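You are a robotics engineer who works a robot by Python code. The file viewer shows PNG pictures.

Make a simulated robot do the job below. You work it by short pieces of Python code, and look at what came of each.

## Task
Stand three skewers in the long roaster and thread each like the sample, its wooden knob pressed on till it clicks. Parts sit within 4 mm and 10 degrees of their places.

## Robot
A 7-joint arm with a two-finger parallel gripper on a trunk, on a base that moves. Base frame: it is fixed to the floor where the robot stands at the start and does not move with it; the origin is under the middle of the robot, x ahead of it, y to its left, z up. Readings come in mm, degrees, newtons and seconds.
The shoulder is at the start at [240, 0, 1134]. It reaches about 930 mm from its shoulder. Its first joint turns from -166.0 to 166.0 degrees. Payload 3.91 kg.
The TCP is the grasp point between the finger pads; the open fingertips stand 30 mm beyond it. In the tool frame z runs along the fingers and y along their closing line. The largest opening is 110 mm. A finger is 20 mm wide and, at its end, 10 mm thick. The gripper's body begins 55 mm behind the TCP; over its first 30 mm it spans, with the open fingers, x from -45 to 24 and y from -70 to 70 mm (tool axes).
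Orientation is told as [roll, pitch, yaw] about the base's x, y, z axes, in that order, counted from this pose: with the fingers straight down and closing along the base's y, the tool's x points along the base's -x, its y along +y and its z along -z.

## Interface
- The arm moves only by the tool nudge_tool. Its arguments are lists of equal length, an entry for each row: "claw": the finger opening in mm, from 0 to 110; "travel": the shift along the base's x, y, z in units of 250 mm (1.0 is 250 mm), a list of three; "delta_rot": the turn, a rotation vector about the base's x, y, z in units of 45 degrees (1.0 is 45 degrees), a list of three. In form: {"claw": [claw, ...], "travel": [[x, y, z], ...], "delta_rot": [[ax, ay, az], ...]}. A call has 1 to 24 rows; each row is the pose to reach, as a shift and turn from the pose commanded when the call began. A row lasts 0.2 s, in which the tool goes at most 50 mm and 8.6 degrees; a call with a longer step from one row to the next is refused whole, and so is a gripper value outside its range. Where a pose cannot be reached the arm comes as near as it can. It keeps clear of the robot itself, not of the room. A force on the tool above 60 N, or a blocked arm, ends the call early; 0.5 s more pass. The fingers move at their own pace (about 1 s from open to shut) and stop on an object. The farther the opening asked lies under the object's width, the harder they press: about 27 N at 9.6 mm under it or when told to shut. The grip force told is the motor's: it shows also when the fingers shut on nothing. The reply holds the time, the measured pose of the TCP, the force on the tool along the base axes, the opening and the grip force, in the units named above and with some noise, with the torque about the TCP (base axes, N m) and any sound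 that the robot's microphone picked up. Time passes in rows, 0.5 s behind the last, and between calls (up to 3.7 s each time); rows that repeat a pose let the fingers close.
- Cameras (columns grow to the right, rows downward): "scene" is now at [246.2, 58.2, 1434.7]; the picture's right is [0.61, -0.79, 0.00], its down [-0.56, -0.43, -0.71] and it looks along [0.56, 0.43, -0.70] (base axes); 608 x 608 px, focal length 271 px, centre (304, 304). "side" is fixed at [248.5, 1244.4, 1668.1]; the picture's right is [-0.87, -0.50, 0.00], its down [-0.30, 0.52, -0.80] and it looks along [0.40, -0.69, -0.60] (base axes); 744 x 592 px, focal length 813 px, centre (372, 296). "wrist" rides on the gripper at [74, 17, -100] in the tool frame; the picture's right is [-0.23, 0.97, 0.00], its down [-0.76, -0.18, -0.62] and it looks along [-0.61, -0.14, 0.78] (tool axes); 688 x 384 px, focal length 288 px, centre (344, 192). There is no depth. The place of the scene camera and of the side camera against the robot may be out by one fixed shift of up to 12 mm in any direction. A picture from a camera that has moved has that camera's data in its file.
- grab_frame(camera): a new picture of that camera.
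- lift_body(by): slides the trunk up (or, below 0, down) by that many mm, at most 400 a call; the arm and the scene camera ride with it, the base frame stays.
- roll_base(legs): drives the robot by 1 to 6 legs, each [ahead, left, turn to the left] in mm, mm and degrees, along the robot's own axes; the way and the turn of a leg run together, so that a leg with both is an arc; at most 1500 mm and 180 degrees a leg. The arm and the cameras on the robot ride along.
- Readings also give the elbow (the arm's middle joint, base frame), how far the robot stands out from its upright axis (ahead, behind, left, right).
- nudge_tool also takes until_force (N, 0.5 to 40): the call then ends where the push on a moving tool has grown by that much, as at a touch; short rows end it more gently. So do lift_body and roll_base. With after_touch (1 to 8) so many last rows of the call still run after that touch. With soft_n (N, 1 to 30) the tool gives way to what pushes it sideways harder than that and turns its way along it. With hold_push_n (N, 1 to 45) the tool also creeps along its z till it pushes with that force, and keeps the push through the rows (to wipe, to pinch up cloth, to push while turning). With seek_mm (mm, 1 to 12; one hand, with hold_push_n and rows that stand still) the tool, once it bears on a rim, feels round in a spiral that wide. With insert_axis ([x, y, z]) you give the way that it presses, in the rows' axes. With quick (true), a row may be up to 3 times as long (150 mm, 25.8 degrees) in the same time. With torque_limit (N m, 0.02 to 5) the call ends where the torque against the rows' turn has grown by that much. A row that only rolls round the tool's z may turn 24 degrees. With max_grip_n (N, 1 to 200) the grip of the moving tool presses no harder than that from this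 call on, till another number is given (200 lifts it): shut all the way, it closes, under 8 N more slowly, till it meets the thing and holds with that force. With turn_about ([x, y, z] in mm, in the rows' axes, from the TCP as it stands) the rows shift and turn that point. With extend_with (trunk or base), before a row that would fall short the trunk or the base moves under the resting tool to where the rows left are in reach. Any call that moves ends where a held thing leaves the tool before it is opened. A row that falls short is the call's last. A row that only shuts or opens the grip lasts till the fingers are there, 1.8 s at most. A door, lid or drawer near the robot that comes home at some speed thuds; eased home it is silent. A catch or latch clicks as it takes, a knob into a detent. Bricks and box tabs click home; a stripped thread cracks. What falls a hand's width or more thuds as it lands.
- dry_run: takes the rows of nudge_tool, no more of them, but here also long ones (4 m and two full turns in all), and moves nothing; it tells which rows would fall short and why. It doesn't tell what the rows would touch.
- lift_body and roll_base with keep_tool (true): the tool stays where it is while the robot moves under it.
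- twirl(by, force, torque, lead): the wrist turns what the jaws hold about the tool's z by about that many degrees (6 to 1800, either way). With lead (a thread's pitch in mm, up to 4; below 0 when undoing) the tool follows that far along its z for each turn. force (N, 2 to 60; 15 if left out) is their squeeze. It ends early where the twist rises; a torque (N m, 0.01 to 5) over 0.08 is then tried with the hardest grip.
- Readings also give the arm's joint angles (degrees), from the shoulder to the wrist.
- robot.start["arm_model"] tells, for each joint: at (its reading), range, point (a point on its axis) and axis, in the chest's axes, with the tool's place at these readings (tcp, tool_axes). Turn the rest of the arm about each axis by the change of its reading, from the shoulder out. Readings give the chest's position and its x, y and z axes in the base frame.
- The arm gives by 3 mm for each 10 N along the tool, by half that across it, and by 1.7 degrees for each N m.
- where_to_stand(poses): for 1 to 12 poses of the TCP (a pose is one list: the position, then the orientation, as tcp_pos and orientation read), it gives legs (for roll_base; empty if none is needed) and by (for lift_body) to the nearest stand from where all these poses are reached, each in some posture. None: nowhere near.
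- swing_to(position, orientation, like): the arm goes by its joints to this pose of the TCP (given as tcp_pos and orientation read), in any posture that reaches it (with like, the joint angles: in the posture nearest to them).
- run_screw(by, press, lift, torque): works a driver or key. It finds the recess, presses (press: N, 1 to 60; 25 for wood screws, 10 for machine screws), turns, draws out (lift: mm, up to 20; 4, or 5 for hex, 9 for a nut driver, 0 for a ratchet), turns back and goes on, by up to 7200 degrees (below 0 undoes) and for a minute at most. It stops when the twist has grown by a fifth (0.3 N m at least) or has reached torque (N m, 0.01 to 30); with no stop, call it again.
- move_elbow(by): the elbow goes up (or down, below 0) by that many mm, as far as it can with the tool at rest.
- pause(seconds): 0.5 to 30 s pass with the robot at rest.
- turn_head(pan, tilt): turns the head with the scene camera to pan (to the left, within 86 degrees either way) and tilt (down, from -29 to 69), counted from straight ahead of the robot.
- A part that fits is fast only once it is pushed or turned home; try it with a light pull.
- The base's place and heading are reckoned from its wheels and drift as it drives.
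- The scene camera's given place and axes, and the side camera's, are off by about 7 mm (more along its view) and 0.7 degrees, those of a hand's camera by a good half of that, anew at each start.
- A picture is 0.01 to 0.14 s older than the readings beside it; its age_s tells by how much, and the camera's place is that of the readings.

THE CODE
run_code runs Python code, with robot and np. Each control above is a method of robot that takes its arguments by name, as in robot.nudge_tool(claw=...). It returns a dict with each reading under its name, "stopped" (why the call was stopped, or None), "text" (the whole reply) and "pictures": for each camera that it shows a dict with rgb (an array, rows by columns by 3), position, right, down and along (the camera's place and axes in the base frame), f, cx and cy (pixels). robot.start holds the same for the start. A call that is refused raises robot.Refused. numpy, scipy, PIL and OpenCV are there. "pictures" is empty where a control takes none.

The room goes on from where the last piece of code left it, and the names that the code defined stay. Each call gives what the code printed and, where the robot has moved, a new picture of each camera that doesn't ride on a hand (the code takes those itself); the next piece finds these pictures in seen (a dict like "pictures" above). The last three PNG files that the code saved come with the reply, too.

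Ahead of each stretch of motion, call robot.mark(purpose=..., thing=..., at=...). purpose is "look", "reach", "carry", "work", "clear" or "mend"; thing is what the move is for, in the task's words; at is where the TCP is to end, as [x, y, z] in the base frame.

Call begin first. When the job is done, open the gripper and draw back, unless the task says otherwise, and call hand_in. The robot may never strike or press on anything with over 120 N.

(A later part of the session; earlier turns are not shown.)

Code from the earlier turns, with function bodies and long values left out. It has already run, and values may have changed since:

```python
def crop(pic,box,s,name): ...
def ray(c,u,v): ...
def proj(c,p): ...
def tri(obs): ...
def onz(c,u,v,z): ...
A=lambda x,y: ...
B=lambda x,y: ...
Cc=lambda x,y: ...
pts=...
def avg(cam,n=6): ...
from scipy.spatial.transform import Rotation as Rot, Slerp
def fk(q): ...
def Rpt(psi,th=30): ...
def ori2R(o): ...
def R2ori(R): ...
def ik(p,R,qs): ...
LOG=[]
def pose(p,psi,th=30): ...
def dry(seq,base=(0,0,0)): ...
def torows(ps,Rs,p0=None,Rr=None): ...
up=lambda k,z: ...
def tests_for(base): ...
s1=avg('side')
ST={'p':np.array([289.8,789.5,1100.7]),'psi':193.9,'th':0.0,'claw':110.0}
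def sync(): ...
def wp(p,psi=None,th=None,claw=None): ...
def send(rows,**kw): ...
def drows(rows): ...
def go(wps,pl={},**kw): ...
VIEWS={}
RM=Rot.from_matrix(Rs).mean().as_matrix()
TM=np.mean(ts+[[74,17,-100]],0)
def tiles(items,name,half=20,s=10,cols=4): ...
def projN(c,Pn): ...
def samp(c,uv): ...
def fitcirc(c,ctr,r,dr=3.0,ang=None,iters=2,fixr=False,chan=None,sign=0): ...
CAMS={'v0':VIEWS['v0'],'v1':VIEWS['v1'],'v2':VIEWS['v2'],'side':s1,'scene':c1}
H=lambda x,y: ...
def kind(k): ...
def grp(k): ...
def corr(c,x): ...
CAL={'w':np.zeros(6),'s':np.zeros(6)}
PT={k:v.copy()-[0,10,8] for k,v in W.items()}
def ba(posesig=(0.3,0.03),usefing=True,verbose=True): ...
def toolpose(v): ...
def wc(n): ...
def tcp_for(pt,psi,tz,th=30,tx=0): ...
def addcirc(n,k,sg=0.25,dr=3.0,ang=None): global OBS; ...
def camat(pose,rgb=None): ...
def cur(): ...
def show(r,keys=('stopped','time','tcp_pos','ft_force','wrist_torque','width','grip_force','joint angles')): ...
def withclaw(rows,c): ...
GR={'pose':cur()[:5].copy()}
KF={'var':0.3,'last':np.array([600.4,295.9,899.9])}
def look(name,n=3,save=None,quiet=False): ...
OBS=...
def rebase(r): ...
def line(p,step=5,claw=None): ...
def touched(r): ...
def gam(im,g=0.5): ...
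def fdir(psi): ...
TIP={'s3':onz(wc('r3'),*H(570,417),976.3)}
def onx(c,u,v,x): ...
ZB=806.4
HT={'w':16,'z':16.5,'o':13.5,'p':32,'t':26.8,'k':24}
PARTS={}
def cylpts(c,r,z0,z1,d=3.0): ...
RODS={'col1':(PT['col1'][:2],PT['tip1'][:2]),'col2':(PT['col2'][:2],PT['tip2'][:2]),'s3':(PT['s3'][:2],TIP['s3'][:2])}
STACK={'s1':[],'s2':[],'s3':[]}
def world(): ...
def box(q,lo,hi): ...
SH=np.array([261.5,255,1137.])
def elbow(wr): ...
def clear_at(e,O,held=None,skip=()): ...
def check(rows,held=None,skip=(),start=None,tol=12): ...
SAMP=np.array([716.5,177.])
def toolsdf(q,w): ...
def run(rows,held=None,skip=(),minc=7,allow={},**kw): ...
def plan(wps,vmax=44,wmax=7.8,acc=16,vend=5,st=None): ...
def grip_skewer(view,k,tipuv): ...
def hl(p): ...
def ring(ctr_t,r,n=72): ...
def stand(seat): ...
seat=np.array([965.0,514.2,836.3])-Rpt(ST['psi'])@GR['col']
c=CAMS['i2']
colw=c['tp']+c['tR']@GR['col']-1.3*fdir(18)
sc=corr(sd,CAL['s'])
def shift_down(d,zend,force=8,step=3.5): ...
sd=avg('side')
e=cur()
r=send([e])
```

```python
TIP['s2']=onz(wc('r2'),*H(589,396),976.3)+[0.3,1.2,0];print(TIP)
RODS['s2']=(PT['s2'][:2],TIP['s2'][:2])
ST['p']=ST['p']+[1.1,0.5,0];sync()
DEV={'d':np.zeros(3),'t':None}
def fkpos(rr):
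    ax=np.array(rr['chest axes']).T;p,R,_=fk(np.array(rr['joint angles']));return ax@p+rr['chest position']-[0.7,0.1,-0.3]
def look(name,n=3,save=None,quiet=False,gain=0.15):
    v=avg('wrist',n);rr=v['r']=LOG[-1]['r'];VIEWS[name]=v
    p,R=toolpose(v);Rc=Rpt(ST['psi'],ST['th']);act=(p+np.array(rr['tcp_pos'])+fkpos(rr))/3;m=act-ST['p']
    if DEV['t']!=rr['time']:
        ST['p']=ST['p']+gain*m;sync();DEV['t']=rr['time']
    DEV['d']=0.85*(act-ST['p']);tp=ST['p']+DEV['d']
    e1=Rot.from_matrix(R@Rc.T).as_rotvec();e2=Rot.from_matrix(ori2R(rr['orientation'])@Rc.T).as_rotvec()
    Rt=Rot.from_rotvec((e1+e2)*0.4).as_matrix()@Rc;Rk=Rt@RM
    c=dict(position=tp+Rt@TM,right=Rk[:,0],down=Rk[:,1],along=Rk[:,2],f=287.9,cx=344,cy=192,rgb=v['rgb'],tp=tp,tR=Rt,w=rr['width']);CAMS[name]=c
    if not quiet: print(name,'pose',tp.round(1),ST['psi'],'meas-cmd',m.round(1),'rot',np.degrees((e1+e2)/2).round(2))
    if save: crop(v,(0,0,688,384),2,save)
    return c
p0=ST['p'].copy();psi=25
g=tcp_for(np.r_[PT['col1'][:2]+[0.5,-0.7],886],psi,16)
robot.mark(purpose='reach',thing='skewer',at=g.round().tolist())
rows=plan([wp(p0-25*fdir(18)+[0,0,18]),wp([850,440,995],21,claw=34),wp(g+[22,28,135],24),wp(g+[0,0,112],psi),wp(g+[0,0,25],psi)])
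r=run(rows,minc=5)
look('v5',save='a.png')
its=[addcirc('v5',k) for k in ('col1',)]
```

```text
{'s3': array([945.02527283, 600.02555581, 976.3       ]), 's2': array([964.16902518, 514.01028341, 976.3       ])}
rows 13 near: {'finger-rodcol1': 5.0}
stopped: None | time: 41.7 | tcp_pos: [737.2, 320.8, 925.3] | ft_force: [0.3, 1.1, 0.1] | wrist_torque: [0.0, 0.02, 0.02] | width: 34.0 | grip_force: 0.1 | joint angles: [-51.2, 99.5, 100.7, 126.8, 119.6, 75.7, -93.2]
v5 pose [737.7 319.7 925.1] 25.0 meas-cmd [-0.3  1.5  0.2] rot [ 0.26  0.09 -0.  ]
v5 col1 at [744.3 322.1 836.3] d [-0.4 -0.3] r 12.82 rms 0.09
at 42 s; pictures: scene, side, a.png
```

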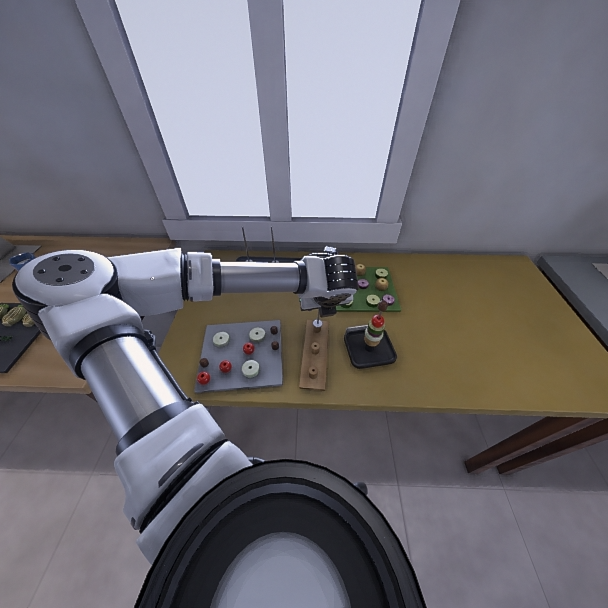

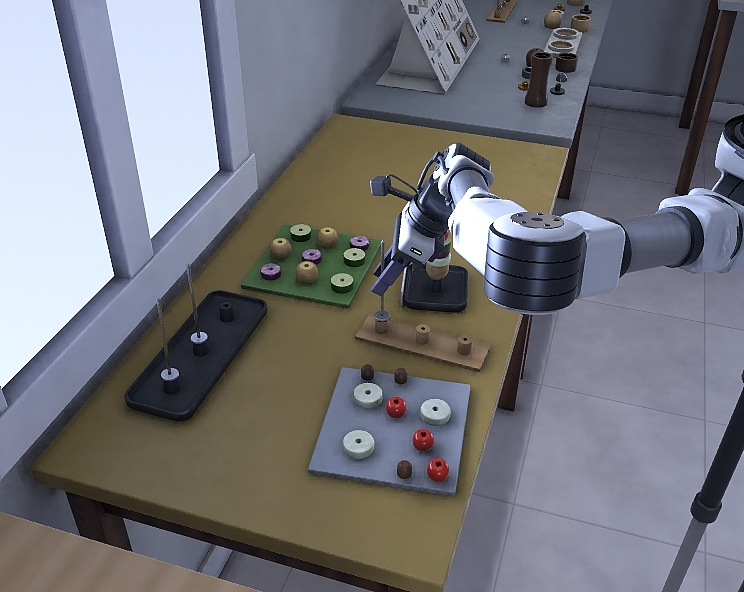

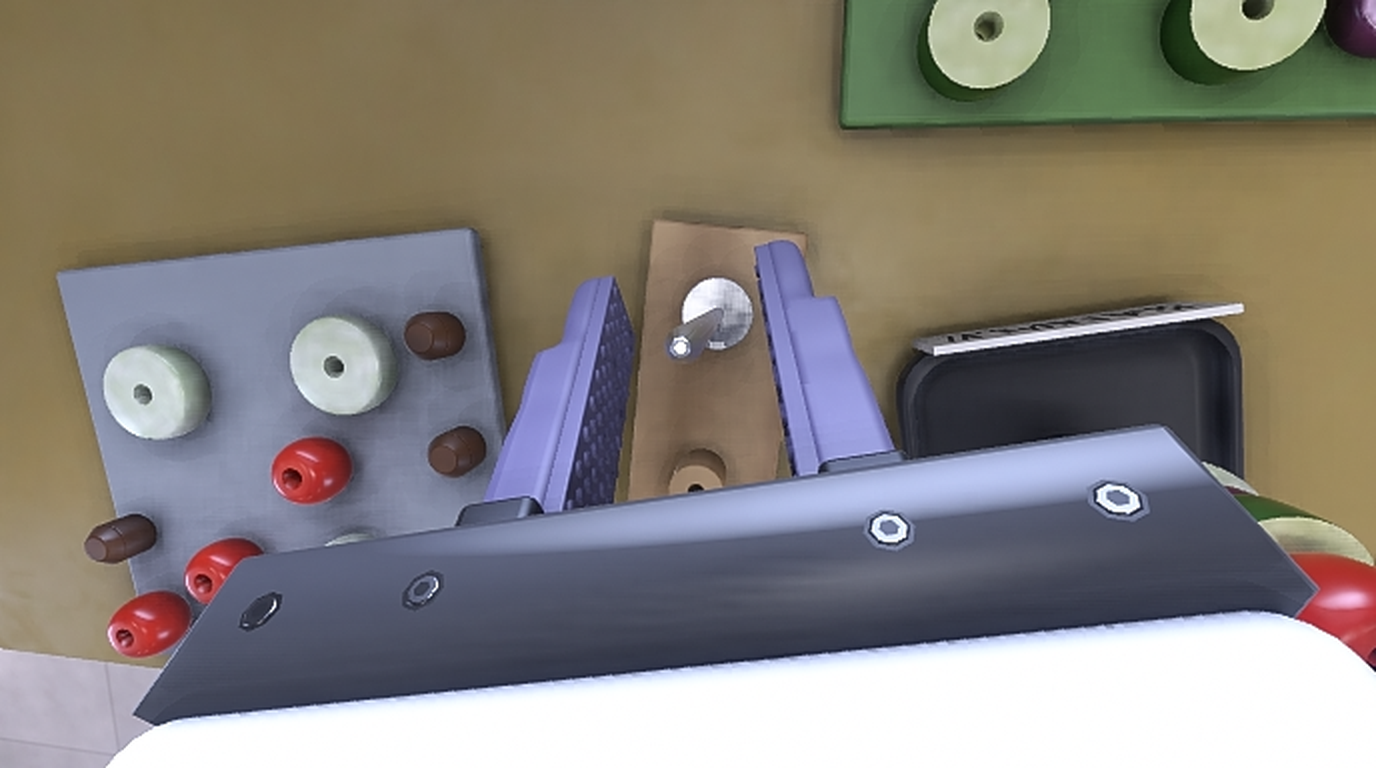

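```python
grip_skewer('v5','col1',H(680,347))
assert 3<LOG[-1]['r']['width']<5.5
look('g3');p0=ST['p'].copy()
HELD=[(GR['col'],13,-3,0),(GR['col'],2.1,-30,140)]
psi2=15
seat=np.r_[PT['s1'][:2],836.3]-Rpt(psi2)@GR['col']
robot.mark(purpose='carry',thing='skewer',at=seat.round().tolist())
rows=plan([wp(p0+[0,0,25]),wp(p0+[0,0,50]),wp(p0+[45,25,80],23),wp([890,385,975],18),wp(seat+[-10,-4,48],psi2),wp(seat+[0,0,31],psi2)],acc=9)
r=run(rows,HELD,skip=('bosscol1','bosss1'))
look('a1',save='a.png')
sd=avg('side',6);sc=corr(sd,CAL['s'])
c=CAMS['a1'];colw=c['tp']+c['tR']@GR['col'];print('collar pred',colw,hl(GR['col']),'side',fitcirc(sc,colw,13,dr=4)[:3])
print('landmarks',[fitcirc(wc('a1'),np.r_[PT[k][:2],836.3],13,dr=3)[:3] for k in ('s2','s3')],[fitcirc(sc,np.r_[PT[k][:2],836.3],13,dr=3)[:3] for k in ('s2','s3')])
tiles([(gam(sd['rgb']),proj(sc,PT['s1'])+[0,-8],[proj(sc,PT['s1']),(*proj(sc,colw),(255,0,0))]),(c['rgb'],(335,160),list(ring(GR['col'],13)))],'b.png',half=25,s=14,cols=2)
```

```text
col [744.3 322.1 836.3] tip [747.8 317.7 976.3] grip [744.5 322.9 886. ]
stopped: None | time: 43.0 | tcp_pos: [737.0, 321.6, 899.4] | ft_force: [-0.5, 0.1, 0.0] | wrist_torque: [0.03, 0.02, 0.03] | width: 3.7 | grip_force: 27.1 | joint angles: [-50.7, 97.2, 103.8, 126.3, 123.4, 74.7, -94.4]
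g3 pose [737.1 320.3 900. ] 25.0 meas-cmd [-0.1  0.9  0.1] rot [ 0.14  0.02 -0.04]
rows 13 near: {}
stopped: None | time: 46.0 | tcp_pos: [973.6, 426.6, 930.7] | ft_force: [-0.1, 0.2, -1.3] | wrist_torque: [0.02, 0.01, 0.01] | width: 3.7 | grip_force: 26.8 | joint angles: [-33.6, 92.3, 98.0, 69.4, 105.0, 60.2, -43.0]
a1 pose [973.9 425.1 930.4] 15.0 meas-cmd [-0.7  1.9 -0.5] rot [-0.07  0.28  0.12]
collar pred [980.95957206 426.99994009 866.79556845] [  7.53351521   0.         -63.55019675] side (array([980.84349758, 428.06105293, 866.79556845]), np.float64(12.840106491707726), 0.22638438862824195)
landmarks [(array([963.28897453, 514.39526606, 836.3       ]), np.float64(13.143395335959308), 0.10479362417482108), (array([946.01597913, 602.47320819, 836.3       ]), np.float64(13.33087951768829), 0.10663586955391402)] [(array([964.30444258, 514.51197585, 836.3       ]), np.float64(12.89928671769056), 0.20807730295487037), (array([947.07179803, 602.35343721, 836.3       ]), np.float64(13.010662090228001), 0.21697827560125837)]
at 46 s; pictures: scene, side, a.png, b.png
```

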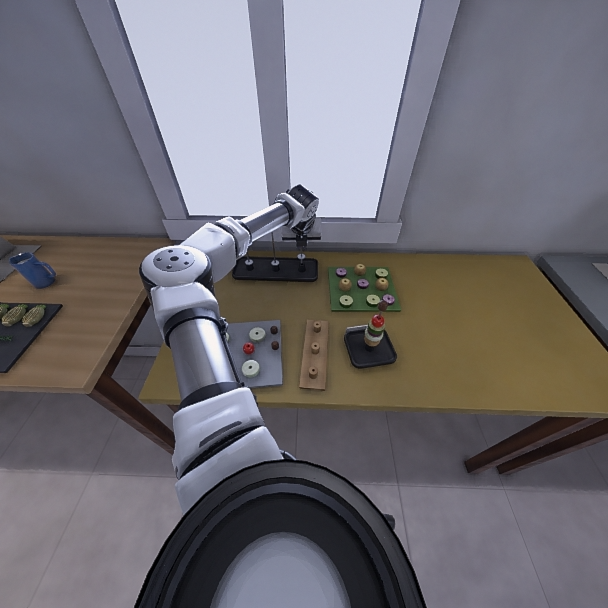

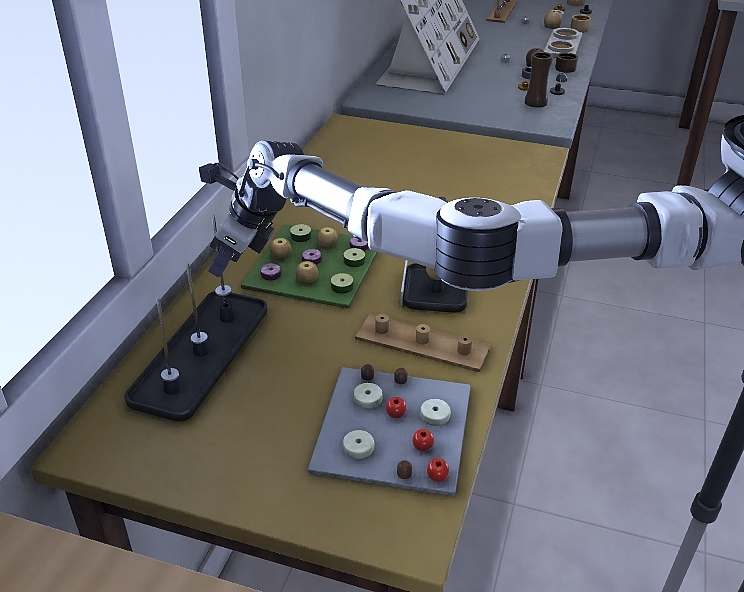

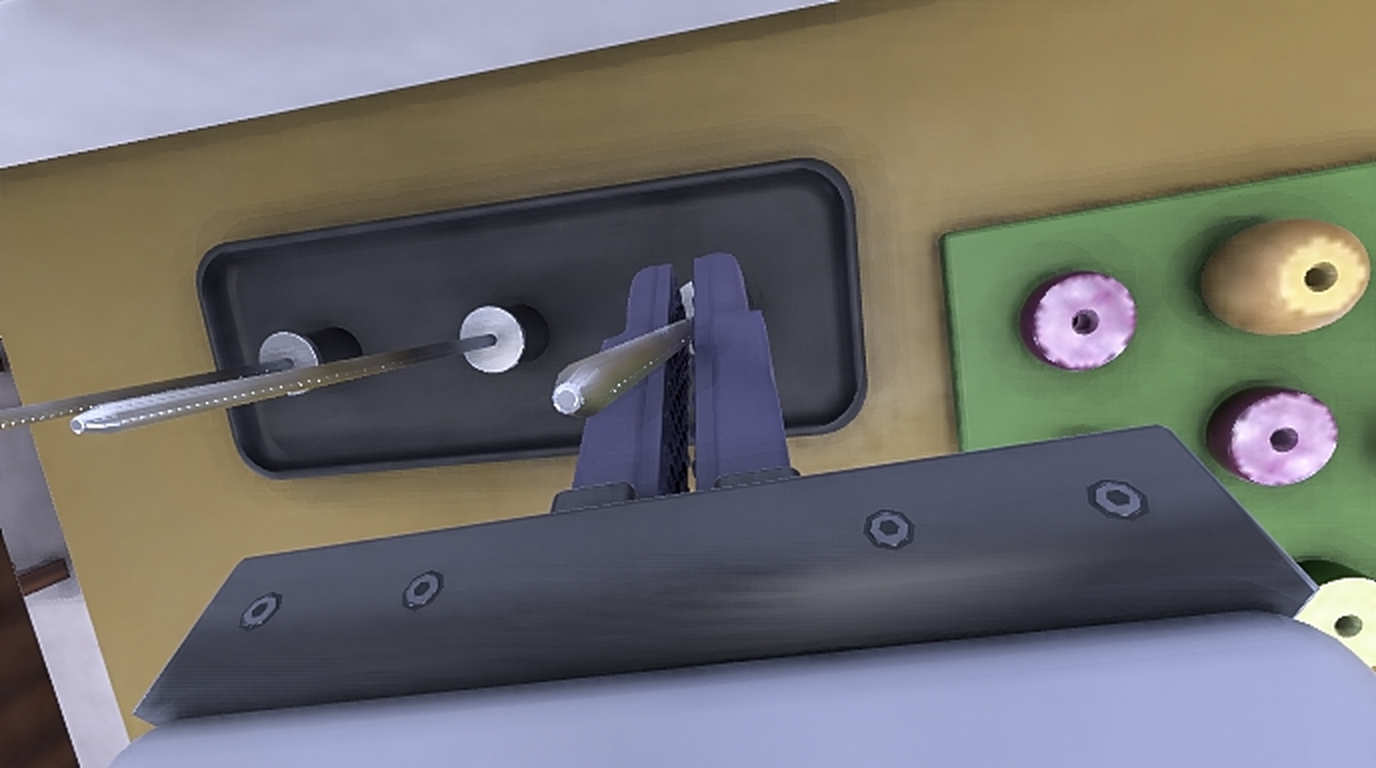

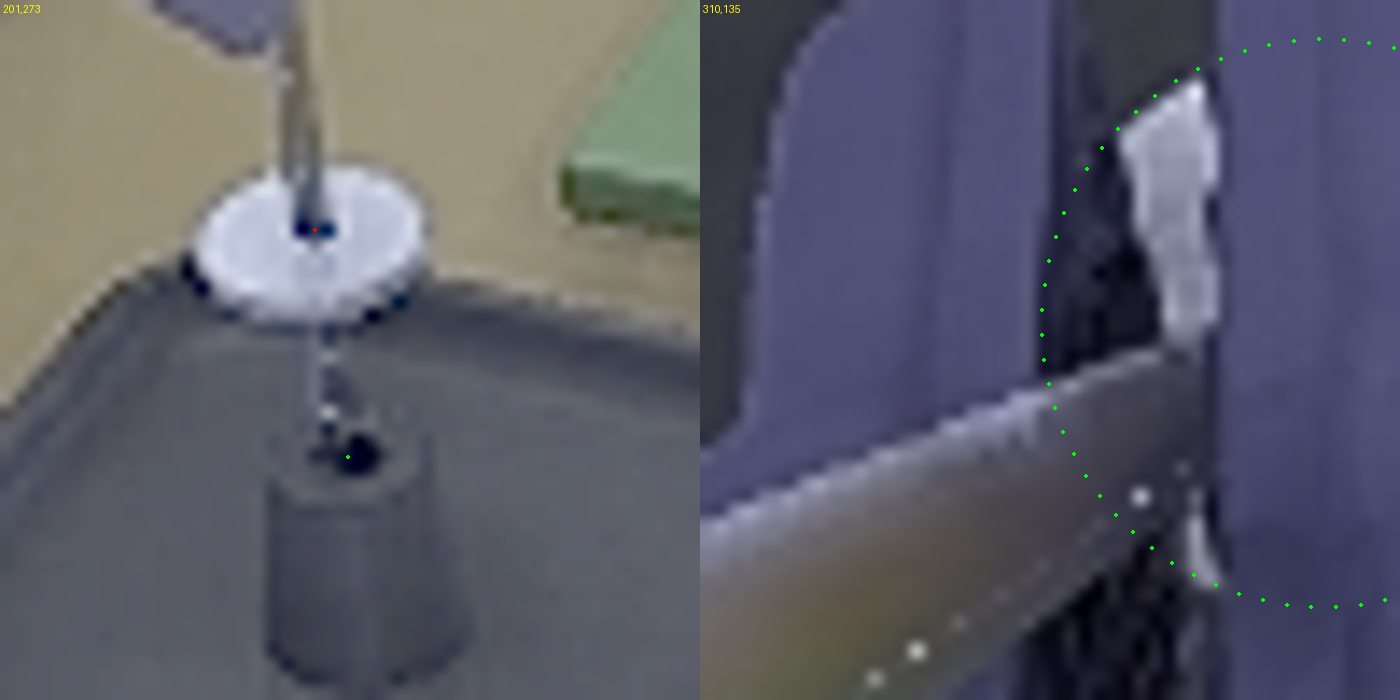

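```python
r=shift_down([0.1,-1.4],seat[2]-1.0,force=9)
sd=avg('side');crop(sd,(140,210,280,400),5,'b.png')
```

```text
stopped: None | time: 48.6 | tcp_pos: [974.5, 423.9, 899.2] | ft_force: [-0.9, 2.6, 0.1] | wrist_torque: [0.13, 0.05, 0.02] | width: 3.7 | grip_force: 26.9 | joint angles: [-32.9, 90.1, 99.7, 68.8, 107.1, 58.3, -44.2]
at 49 s; pictures: scene, side, b.png
```

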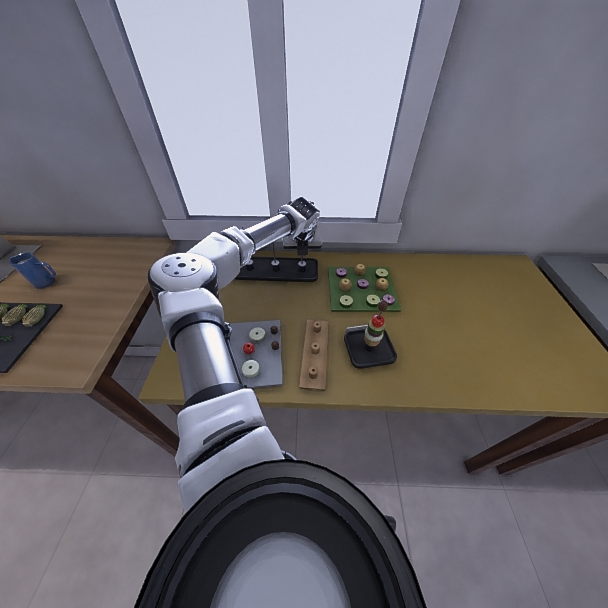

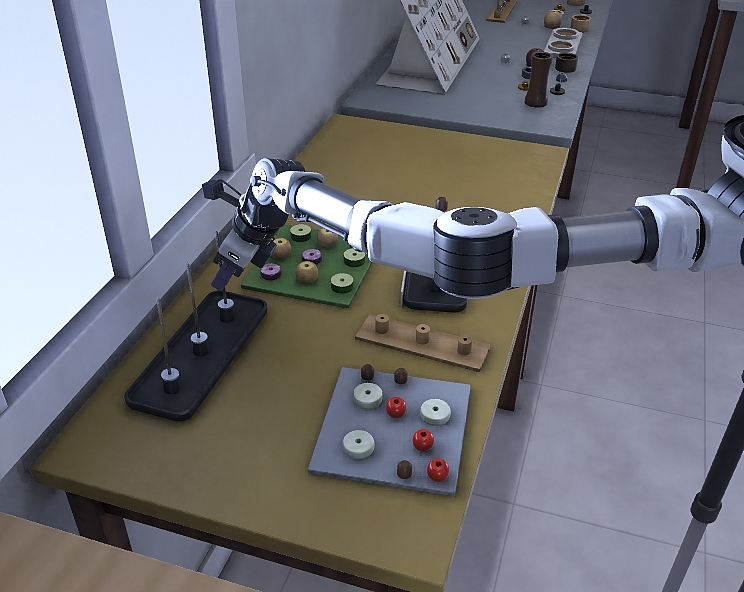

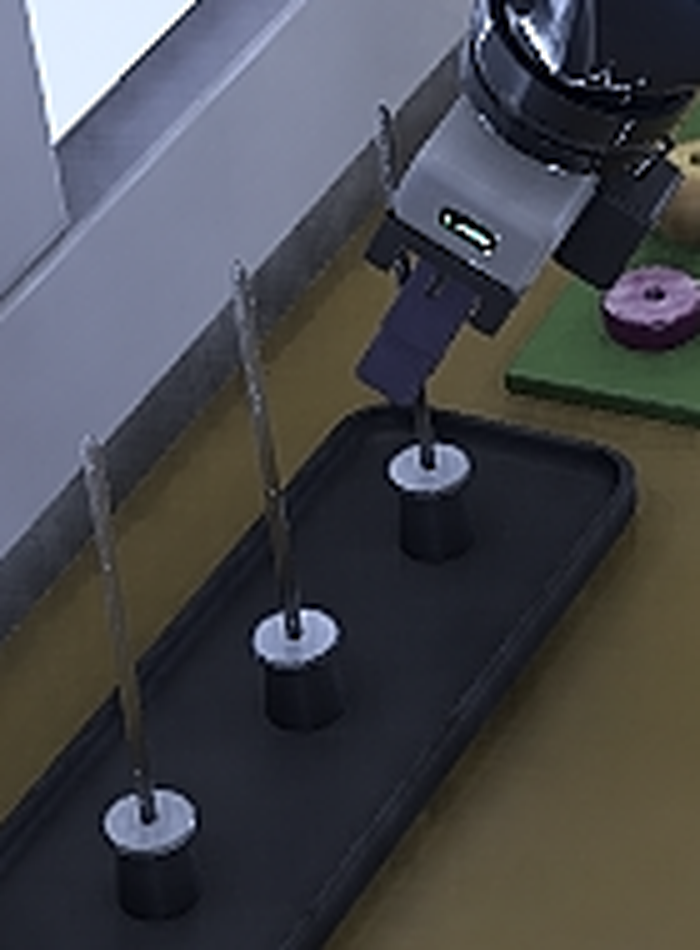

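```python
robot.mark(purpose='clear',thing='skewer',at=(ST['p']-22*fdir(15)+[0,0,10]).round().tolist())
e=cur();e[1]+=0.5;e[5]=54
r=send([e]);show(r)
look('r1',save='a.png')
print('collar wrist',[fitcirc(wc('r1'),np.r_[PT[k][:2],836.3],13,dr=3)[:3] for k in ('s1','s2')])
tiles([(gam(s1['rgb'],.8),pts[k][0] ,[],k) for k in ('wC','wB','zC','oC','pC','tB','kC','kB')],'b.png',half=20,s=10,cols=4)
tiles([(gam(CAMS[n]['rgb'],.8),uv,[],n) for n,uv in (('v4',H(142,130)),('v4',H(80,288)),('v4',H(98,385)),('a1',H(1285,277)),('a2',H(1282,227)),('v5',H(1230,30)))],'c.png',half=46,s=5,cols=3)
```

```text
stopped: None | time: 49.5 | tcp_pos: [974.3, 422.5, 898.6] | ft_force: [-0.2, 0.6, -0.8] | wrist_torque: [0.0, 0.0, 0.0] | width: 53.8 | grip_force: 0.0 | joint angles: [-33.0, 90.0, 99.7, 68.8, 107.1, 58.2, -44.2]
r1 pose [974.5 421.6 898.6] 15.0 meas-cmd [-0.1 -1.5 -0.3] rot [0.09 0.2  0.12]
collar wrist [(array([980.60707252, 424.88803583, 836.3       ]), np.float64(12.987981294719846), 0.06380356728330572), (array([963.7466637 , 513.76214721, 836.3       ]), np.float64(13.115654704480802), 0.08238894361421245)]
at 50 s; pictures: scene, side, a.png, b.png, c.png
```

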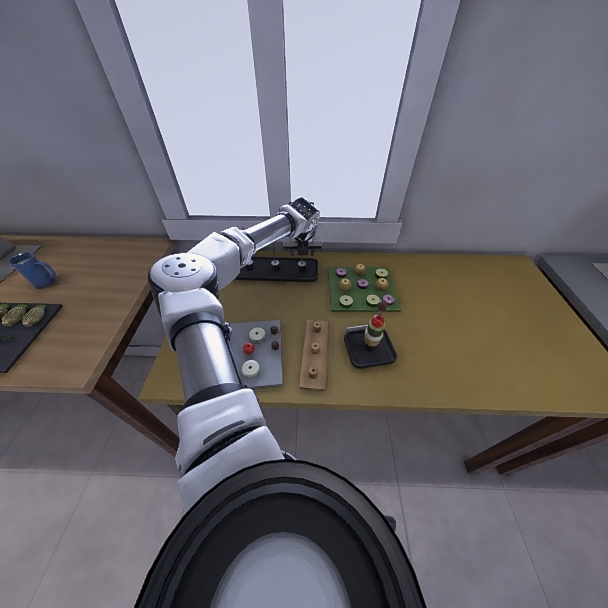

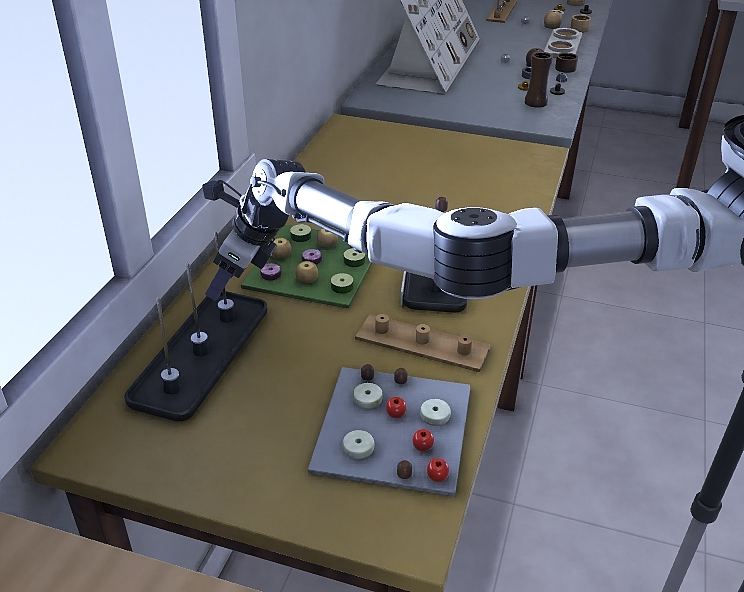

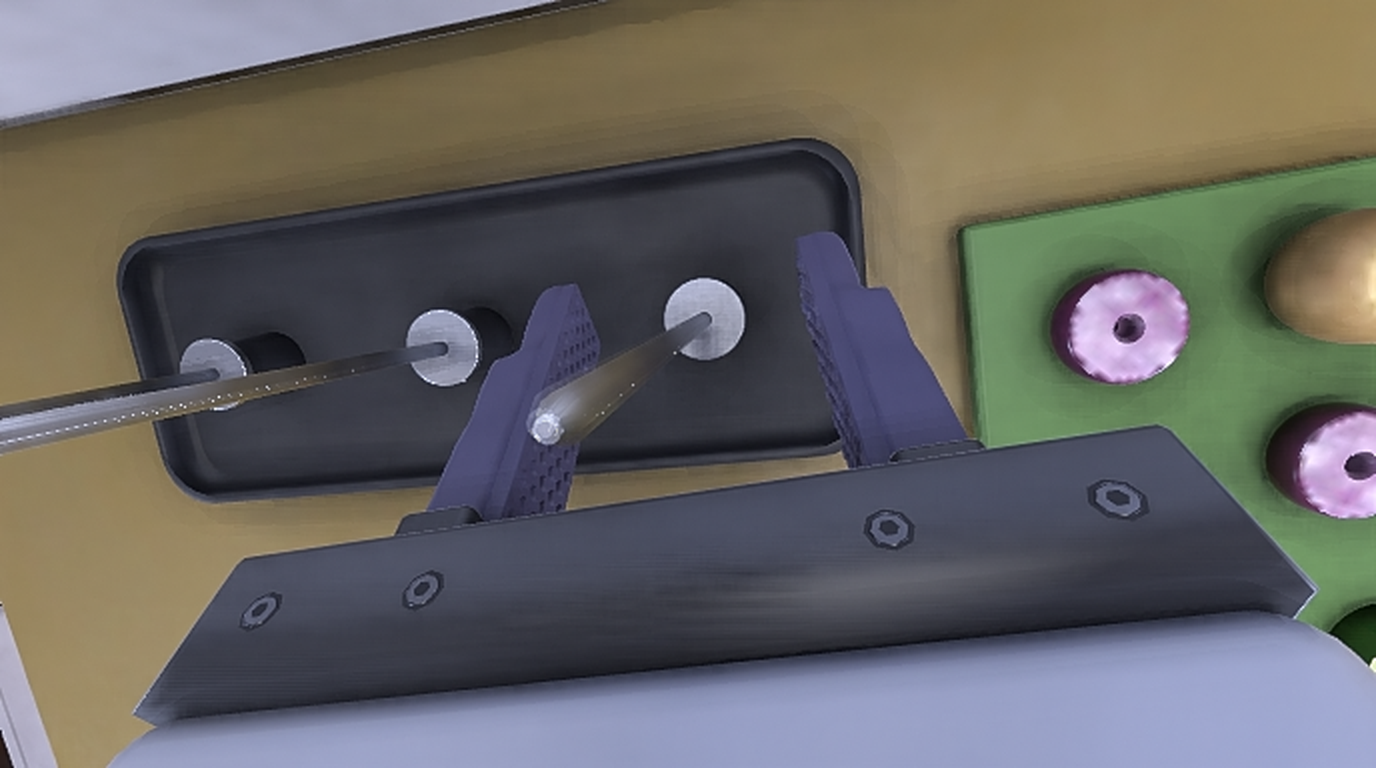

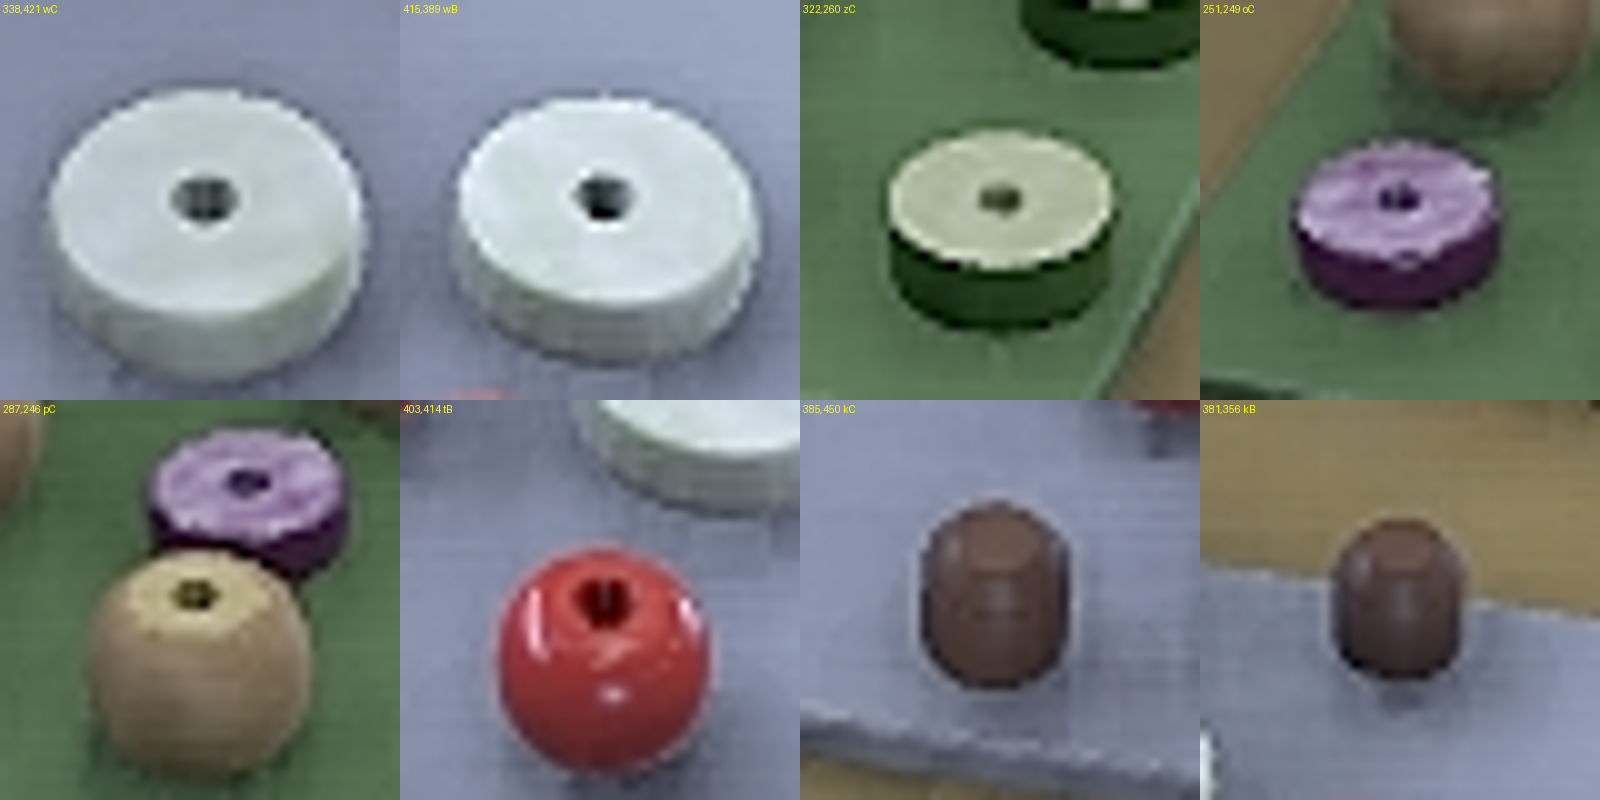

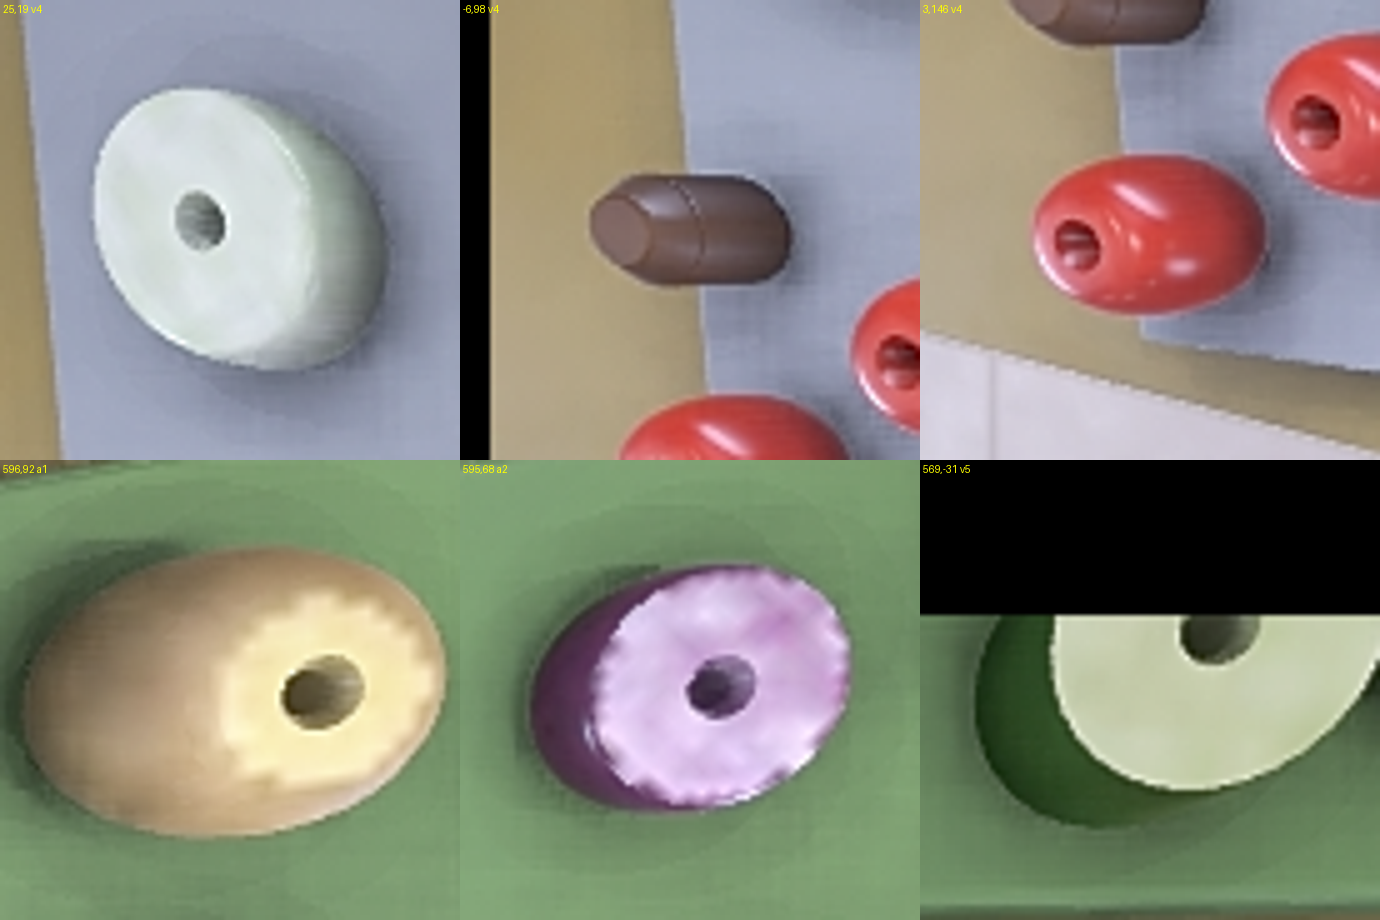

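```python
more={'v4':{'wA':(344,125),'wB':(318,375),'wC':(130,126),'tA':(281,237),'tB':(164,340),'tC':(69,389),'kA':(444,103),'kB':(447,243),'kC':(52,289)},
'v5':{'wA':(333,366),'wC':(143,394),'tA':(293,476),'tB':(203,581),'tC':(124,636),'kA':(419,335),'kB':(442,458),'kC':(97,548),'zC':(988,26)},
'a1':{'oC':(1084,321),'oB':(1284,439),'pB':(1321,277),'zC':(1348,625)},
'a2':{'oC':(1294,227),'pC':(1346,404)},'r1':{'oC':(1129,327)},'i2':{'oC':(1354,331)},
'v1':{'kC':(744,147),'kB':(837,421),'kA':(917,407)},'v2':{'kB':(648,80),'kC':(339,10)}}
for k in PARTS:
    if k[0] in 'pokz' and k!='zB': PT[k]=np.r_[PARTS[k],ZB+HT[k[0]]]
its=[];new=[]
for n,sd_ in more.items():
    for k,uv in sd_.items():
        c=wc(n);p=onz(c,*H(*uv),PT[k][2]);r0={'k':5.3}.get(k[0],4.4)
        ctr,rr,rms,e=fitcirc(c,p,r0,dr=1.3,sign=0 if k[0]=='k' else 1);u=proj(c,ctr)
        if np.linalg.norm(u-H(*uv))>1.2: u=np.array(H(*uv))
        new.append((n,k,*u,0.7 if k[0]=='k' else 0.35));its.append((gam(c['rgb'],.8),u,list(e[::3])+[(*u,(255,0,0))],n+k+' %.1f'%rr))
tiles(its,'a.png',half=12,s=8,cols=8)
OBS+=new
OBS+=[('side',k,*pts[k][0],0.4) for k in pts if len(k)==2 and k[0] in 'po']
OBS+=[('side','kC',385+195/10,450+150/10,.5),('side','kB',381+200/10,356+148/10,.5)]
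for n,ks in (('a1',('s2','s3')),('r1',('s1','s2')),('a2',('s3',)),('i2',('s3',)),('r2',('s2','s3')),('r3',('s3',))):
    for k in ks:
        PT.setdefault('R'+k,np.r_[PT[k][:2],836.3]);c=wc(n);ctr=fitcirc(c,PT['R'+k],13,dr=3)[0];OBS.append((n,'R'+k,*proj(c,ctr),0.3))
s=ba(posesig=(.7,.1),verbose=True)
for k in sorted(PT): 
    if k in PARTS or k[0] in 'Rs': print(k,PT[k].round(1),end='; ')
sc=corr(s1,CAL['s'])
print()
for k,px in (('wC',6.8),('wB',6.6),('zC',6.2),('oC',5.2)):
    print(k,px/np.linalg.norm(proj(sc,PT[k])-proj(sc,PT[k]-[0,0,1])))
```

```text
cost 1387.8 n 175 wrist [ 0.32 -0.68  1.88 -0.29 -0.09  0.  ] [0.28 0.36 1.05 0.11 0.08 0.09] side [ 5.75  2.39 21.45 -0.13  0.44  0.11] pad [ 0.68 -0.42]
z {'R': (np.float64(838.2), np.float64(1.4)), 'col': (np.float64(833.7), np.float64(1.2)), 'gb': (np.float64(804.5), np.float64(1.3)), 'k': (np.float64(827.9), np.float64(1.2)), 'o': (np.float64(824.9), np.float64(1.4)), 'p': (np.float64(841.3), np.float64(1.5)), 's': (np.float64(833.4), np.float64(1.2)), 't': (np.float64(830.6), np.float64(1.2)), 'tip': (np.float64(974.2), np.float64(1.5)), 'w': (np.float64(820.5), np.float64(1.1)), 'z': (np.float64(818.5), np.float64(1.3))}
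  a1 [-0.94  0.58  1.31  0.02 -0.14  0.09]
  a2 [-0.28 -0.41  0.13  0.04 -0.12  0.06]
  a3 [-0.21 -0.21  0.03  0.02 -0.03 -0.  ]
  g1 [ 0.16  1.28 -0.2  -0.04 -0.03  0.05]
  i2 [-0.07 -0.24 -0.51  0.03  0.03  0.11]
  i3 [-0.2  -0.11  0.04  0.01 -0.02  0.01]
  r1 [-1.32  0.75 -0.04 -0.05 -0.1   0.01]
  r2 [-1.19  0.09  0.53 -0.01 -0.09  0.05]
  r3 [ 0.71  0.21 -0.37 -0.02  0.06 -0.07]
  v0 [ 0.28  0.65 -0.02 -0.12  0.03 -0.15]
  v1 [ 0.42  0.03 -0.17 -0.    0.03 -0.13]
  v2 [ 0.34  0.29  0.78 -0.1   0.11 -0.09]
  v3 [ 0.28  0.19  0.29 -0.02 -0.02  0.08]
  v4 [ 0.89 -0.    0.47  0.    0.05  0.05]
  v5 [ 1.16 -0.05 -1.89  0.06  0.32  0.05]
 big [('v1', 's1', [0.1, -1.4]), ('v5', 'zC', [1.2, 0.1]), ('a1', 'zC', [-107.7, 0.3]), ('v2', 'kB', [-0.6, 1.6])]
 fing [ 0.1  0.8  0.2  0.7  0.2 -1.8 -0.4 -1.3 -0.1  0.2  0.2 -0.2 -0.3 -0.4]
Rs1 [979.6 426.3 838.2]; Rs2 [963.7 514.3 838.2]; Rs3 [947.5 601.3 838.2]; kA [706.6 436.  827.9]; kB [658.7 417.8 827.9]; kC [569.  577.2 827.9]; oA [894.5 138.7 824.9]; oB [947.3 219.7 824.9]; oC [985.2 293.9 824.9]; pA [950.5 160.9 841.3]; pB [1004.4  235.   841.3]; pC [922.5 273.3 841.3]; s1 [979.9 426.1 833.4]; s2 [963.9 514.3 833.4]; s3 [947.7 602.2 833.4]; sampleknob [723.4 176.3 972.8]; tA [633.1 481.5 830.6]; tB [570.8 519.  830.6]; tC [530.  556.7 830.6]; wA [682.8 476.3 820.5]; wB [581.6 457.  820.5]; wC [646.5 565.9 820.5]; zA [1016.4  152.6  818.5]; zB [885.3 173.3 818.5]; zC [864.2 251.7 818.5]; 
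wC 13.542469790557503
wB 13.240090782560383
zC 13.387105768986254
oC 11.189398326990903
at 50 s; pictures: a.png
```

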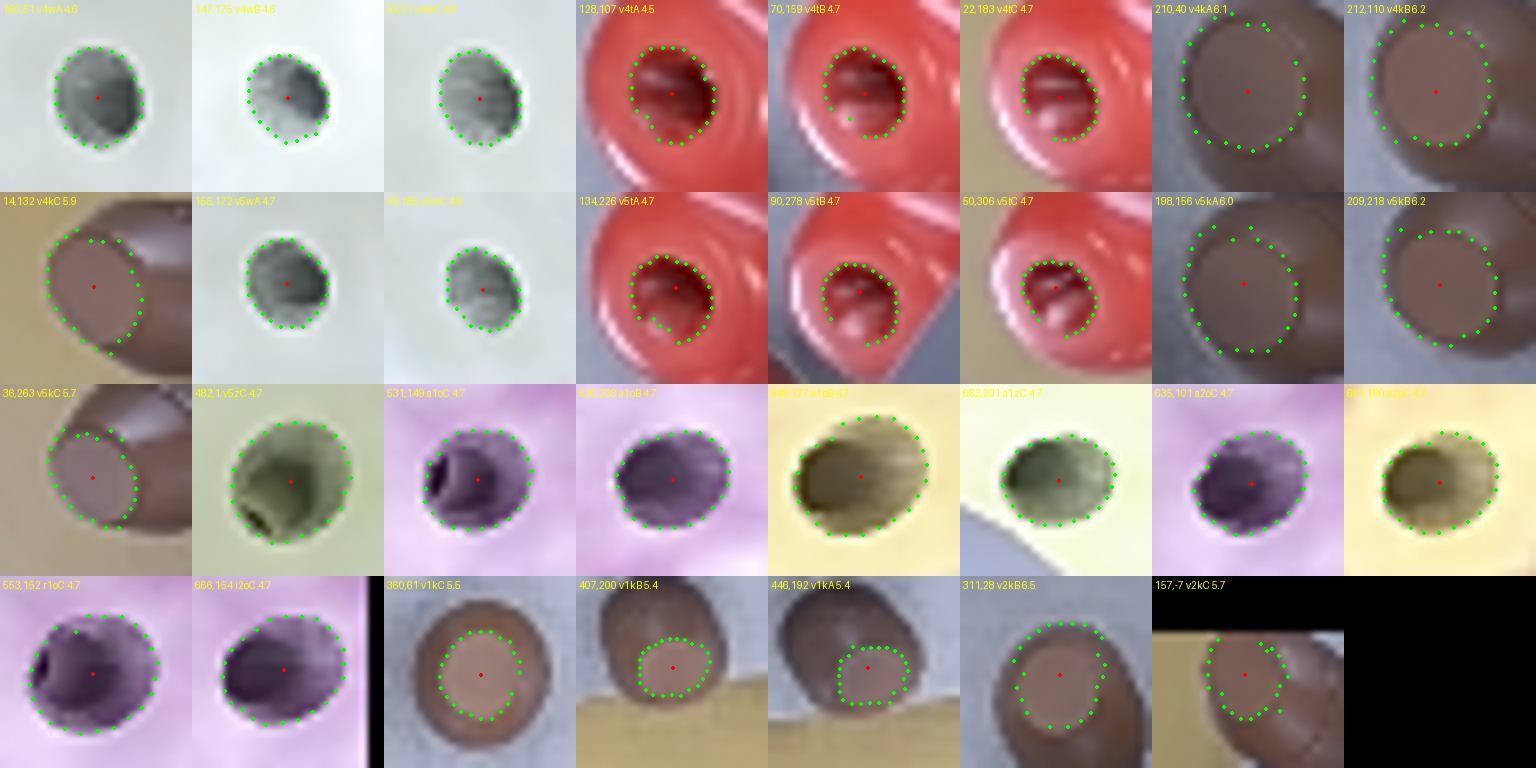

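```python
OBS=[(o[0],'zB',*o[2:]) if o[:2]==('a1','zC') else o for o in OBS if o[:2] not in (('v2','kB'),('v2','kC'))]
s=ba(posesig=(.7,.1),verbose=True)
for k in sorted(PT): 
    if k in PARTS or k[0] in 'Rs': print(k,PT[k].round(1),end='; ')
```

```text
cost 77.9 n 171 wrist [ 0.46 -0.86  1.43 -0.33 -0.09 -0.43] [0.26 0.32 1.03 0.1  0.08 0.08] side [ 5.510e+00  4.850e+00  2.109e+01  2.000e-02  4.600e-01 -1.800e-01] pad [ 0.78 -0.35]
z {'R': (np.float64(836.9), np.float64(1.3)), 'col': (np.float64(836.1), np.float64(1.2)), 'gb': (np.float64(806.3), np.float64(1.3)), 'k': (np.float64(829.6), np.float64(1.2)), 'o': (np.float64(822.1), np.float64(1.4)), 'p': (np.float64(839.1), np.float64(1.5)), 's': (np.float64(832.2), np.float64(1.2)), 't': (np.float64(832.3), np.float64(1.1)), 'tip': (np.float64(976.0), np.float64(1.4)), 'w': (np.float64(822.3), np.float64(1.1)), 'z': (np.float64(824.9), np.float64(1.2))}
  a1 [ 0.07 -0.44  0.39  0.05 -0.02 -0.02]
  a2 [ 0.21 -0.36 -0.14  0.04 -0.03  0.06]
  a3 [ 0.06  0.27  0.07 -0.02  0.    0.  ]
  g1 [-0.16  0.82 -0.61 -0.02 -0.06  0.01]
  i2 [ 0.2  -0.44 -0.63  0.04  0.09  0.07]
  i3 [-0.26  0.22  0.05 -0.01 -0.02  0.02]
  r1 [-0.27 -0.18 -0.46  0.01 -0.01 -0.03]
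  r2 [-0.72 -0.11  0.68  0.   -0.07  0.03]
  r3 [ 0.61  0.59 -0.32 -0.04  0.05 -0.08]
  v0 [-0.05  0.14 -0.1  -0.02 -0.02 -0.06]
  v1 [-0.15  0.29 -0.39 -0.03 -0.04  0.01]
  v2 [ 0.23 -0.1   0.99 -0.06  0.09 -0.14]
  v3 [-0.08 -0.16 -0.05  0.02 -0.03  0.06]
  v4 [-0.31 -0.18  0.65  0.01  0.    0.06]
  v5 [-0.1  -0.01  0.2   0.    0.02  0.02]
 big []
 fing [ 0.2  0.2  0.2  0.3  0.4 -0.6 -0.4 -0.1 -0.1  0.1  0.  -0.1  0.   0.1]
Rs1 [980.9 425.2 836.9]; Rs2 [964.1 513.9 836.9]; Rs3 [947.  601.5 836.9]; kA [705.3 437.  829.6]; kB [657.5 418.4 829.6]; kC [567.3 577.1 829.6]; oA [898.1 133.  822.1]; oB [950.2 214.7 822.1]; oC [987.7 290.7 822.1]; pA [953.7 156.4 839.1]; pB [1008.   230.9  839.1]; pC [924.5 269.7 839.1]; s1 [981.1 425.3 832.2]; s2 [964.3 513.9 832.2]; s3 [947.3 602.1 832.2]; sampleknob [723.4 176.3 972.8]; tA [631.9 481.8 832.3]; tB [569.6 518.8 832.3]; tC [528.6 556.3 832.3]; wA [681.3 476.8 822.3]; wB [580.8 457.1 822.3]; wC [644.7 566.1 822.3]; zA [1011.7  159.7  824.9]; zB [881.5 178.9 824.9]; zC [859.6 258.  824.9];
at 50 s; pictures: none, as the robot has not moved
```

```python
BZ={'p':809.8,'o':809.8,'z':809.8,'w':807.4,'t':807.4,'k':807.4}   # board tops, to be felt
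TOP={k:PT[k+'A'][2] for k in 'pozwtk'};HT={k:TOP[k]-BZ[k] for k in TOP};print(HT)
RD={'w':21.8,'z':20.5,'o':18.2,'p':18.3,'t':14.6,'k':9.5}
OPEN={'w':57,'z':54,'o':50,'p':50,'t':43,'k':33}
HH={'w':7.8,'z':7.8,'o':7.5,'p':10,'t':10,'k':10};CL={'w':2,'z':2,'o':1.6,'p':3.5,'t':2.5,'k':2.5}
for k in PARTS: PARTS[k]=PT[k][:2].copy()
TIP['s1']=onz(wc('r1'),*H(545,427),976.1);TIP['s2']=onz(wc('a1'),*H(78,425),976.1);print(TIP)
for k in ('s1','s2','s3'): RODS[k]=(PT['R'+k][:2],TIP[k][:2])
_w=world
def world():
    O={}
    for k,c in PARTS.items(): O[k]=cylpts(c,RD[k[0]],BZ[k[0]],TOP[k[0]],4)
    for k,(b,t) in RODS.items():
        q=cylpts(b,2.1,836,976.5,2.5);q[:,:2]+=(q[:,2:]-836)/140*(np.array(t)-b);O['rod'+k]=q;O['collar'+k]=cylpts(b,13,832,836.5,4)
    for k in ('s1','s2','s3','col1','col2','col3'): O['boss'+k]=cylpts(PT[k],11,806,832.3,5)
    for k,st in STACK.items():
        z=836.5
        for p_ in st:
            if p_[0]=='k': O['knob'+k]=cylpts(RODS[k][1],9.5,962,990)
            else: O['on'+k+p_[0]]=cylpts(PT[k],RD[p_[0]]+1.5,z,z+HT[p_[0]],4);z+=HT[p_[0]]
    O['sample']=np.vstack([cylpts(SAMP,26,800,945,5),cylpts(SAMP+[2,-2],13,945,993,4)])
    a=onz(wc('v4'),*H(985,197),845);b=onz(wc('v4'),*H(1308,197),845);O['sign']=a+(b-a)*np.linspace(0,1,25)[:,None]
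    u_,v_=np.array([.977,.211]),np.array([-.211,.977]);vv,zz=np.meshgrid(np.arange(-200,800,10),np.arange(850,960,10))
    O['sill']=np.c_[1135*u_[0]+vv.ravel()*v_[0],1135*u_[1]+vv.ravel()*v_[1],zz.ravel()]
    return O
def grasp_tcp(k,psi,xy=None):
    xy=PARTS[k] if xy is None else xy
    return np.r_[np.array(xy)[:2]-HH[k[0]]*fdir(psi)[:2],BZ[k[0]]+CL[k[0]]+30.98]
def table(k,gone=(),psis=range(-50,91,10)):
    O=world();out=[]
    for psi in psis:
        g=grasp_tcp(k,psi);d=clear_at(np.r_[g,psi,30,OPEN[k[0]]],O,skip=(k,)+tuple(gone));wr=g-205*Rpt(psi)[:,2];L=np.linalg.norm(wr-SH)
        out.append(f'{psi}:{d[0]:.0f}{"" if 290<L<705 else "!"}')
    print(k,' '.join(out))
gone=[]
for kind_ in 'pwoztk':
    for k in sorted(PARTS):
        if k[0]==kind_: table(k,gone)
    gone+=[k for k in PARTS if k[0]==kind_]
```

```text
{'p': np.float64(29.270499910162698), 'o': np.float64(12.320596571303895), 'z': np.float64(15.095561893954937), 'w': np.float64(14.90650393039732), 't': np.float64(24.900204310788013), 'k': np.float64(22.18006601141417)}
{'s3': array([945.02527283, 600.02555581, 976.3       ]), 's2': array([962.90518099, 516.664458  , 976.1       ]), 's1': array([979.67313178, 425.48266708, 976.1       ])}
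pA -50:4 -40:7 -30:8 -20:5 -10:3 0:4 10:4 20:2 30:1 40:1 50:1 60:2 70:-0 80:0! 90:1!
pB -50:6 -40:9 -30:14 -20:13 -10:10 0:8 10:8 20:9 30:8 40:7 50:8 60:12! 70:7! 80:7! 90:5!
pC -50:10 -40:12 -30:16 -20:12 -10:7 0:5 10:5 20:6 30:6 40:5 50:7 60:10 70:10 80:8 90:8
wA -50:5 -40:10 -30:14 -20:11 -10:6 0:0 10:-3 20:-3 30:-2 40:-3 50:-3 60:-3 70:-4 80:-4 90:-5
wB -50:1 -40:0 -30:3 -20:4 -10:2 0:4 10:7 20:8 30:6 40:7 50:11 60:17 70:10 80:4 90:1
wC -50:30 -40:27 -30:27 -20:29 -10:28 0:26 10:24 20:24 30:27 40:28 50:24 60:22 70:23 80:26 90:28
oA -50:15 -40:6 -30:-8 -20:-16 -10:-18 0:-18 10:-18 20:-16 30:-14 40:-11 50:-8 60:-5 70:-3 80:0 90:3
oB -50:18 -40:17 -30:18 -20:22 -10:28 0:27 10:25 20:23 30:20 40:17 50:15 60:13 70:11 80:8 90:5!
oC -50:5 -40:22 -30:30 -20:29 -10:27 0:27 10:29 20:34 30:39 40:45 50:45 60:44 70:39 80:20! 90:11!
zA -50:44 -40:46 -30:51 -20:53 -10:42 0:32 10:23 20:16 30:9 40:5 50:4! 60:15! 70:17! 80:19! 90:20!
zB -50:25 -40:13 -30:-4 -20:-20 -10:-31 0:-37 10:-34 20:-23 30:-18 40:-16 50:-13 60:-9 70:-6 80:-3 90:-0
zC -50:35 -40:26 -30:24 -20:23 -10:10 0:-5 10:-20 20:-32 30:-36 40:-32 50:-22 60:-6 70:4 80:10 90:17
tA -50:32 -40:34 -30:32 -20:28 -10:25 0:24 10:22 20:18 30:17 40:18 50:18 60:20 70:24 80:23 90:23
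tB -50:18 -40:13 -30:9 -20:9 -10:12 0:8 10:3 20:1 30:2 40:6 50:8 60:7 70:6 80:7 90:11
tC -50:1 -40:-0 -30:2 -20:6 -10:12 0:13 10:9 20:6 30:6 40:8 50:7 60:4 70:1 80:2 90:0
kA -50:8 -40:6 -30:8 -20:12 -10:16 0:20 10:22 20:26 30:23 40:20 50:17 60:13 70:9 80:6 90:7
kB -50:12 -40:11 -30:13 -20:16 -10:21 0:25 10:28 20:31 30:29 40:26 50:22 60:17 70:14 80:11 90:12
kC -50:99 -40:99 -30:99 -20:99 -10:99 0:99 10:99 20:99 30:99 40:99 50:99 60:88 70:80 80:78 90:78
at 50 s; pictures: none, as the robot has not moved
```

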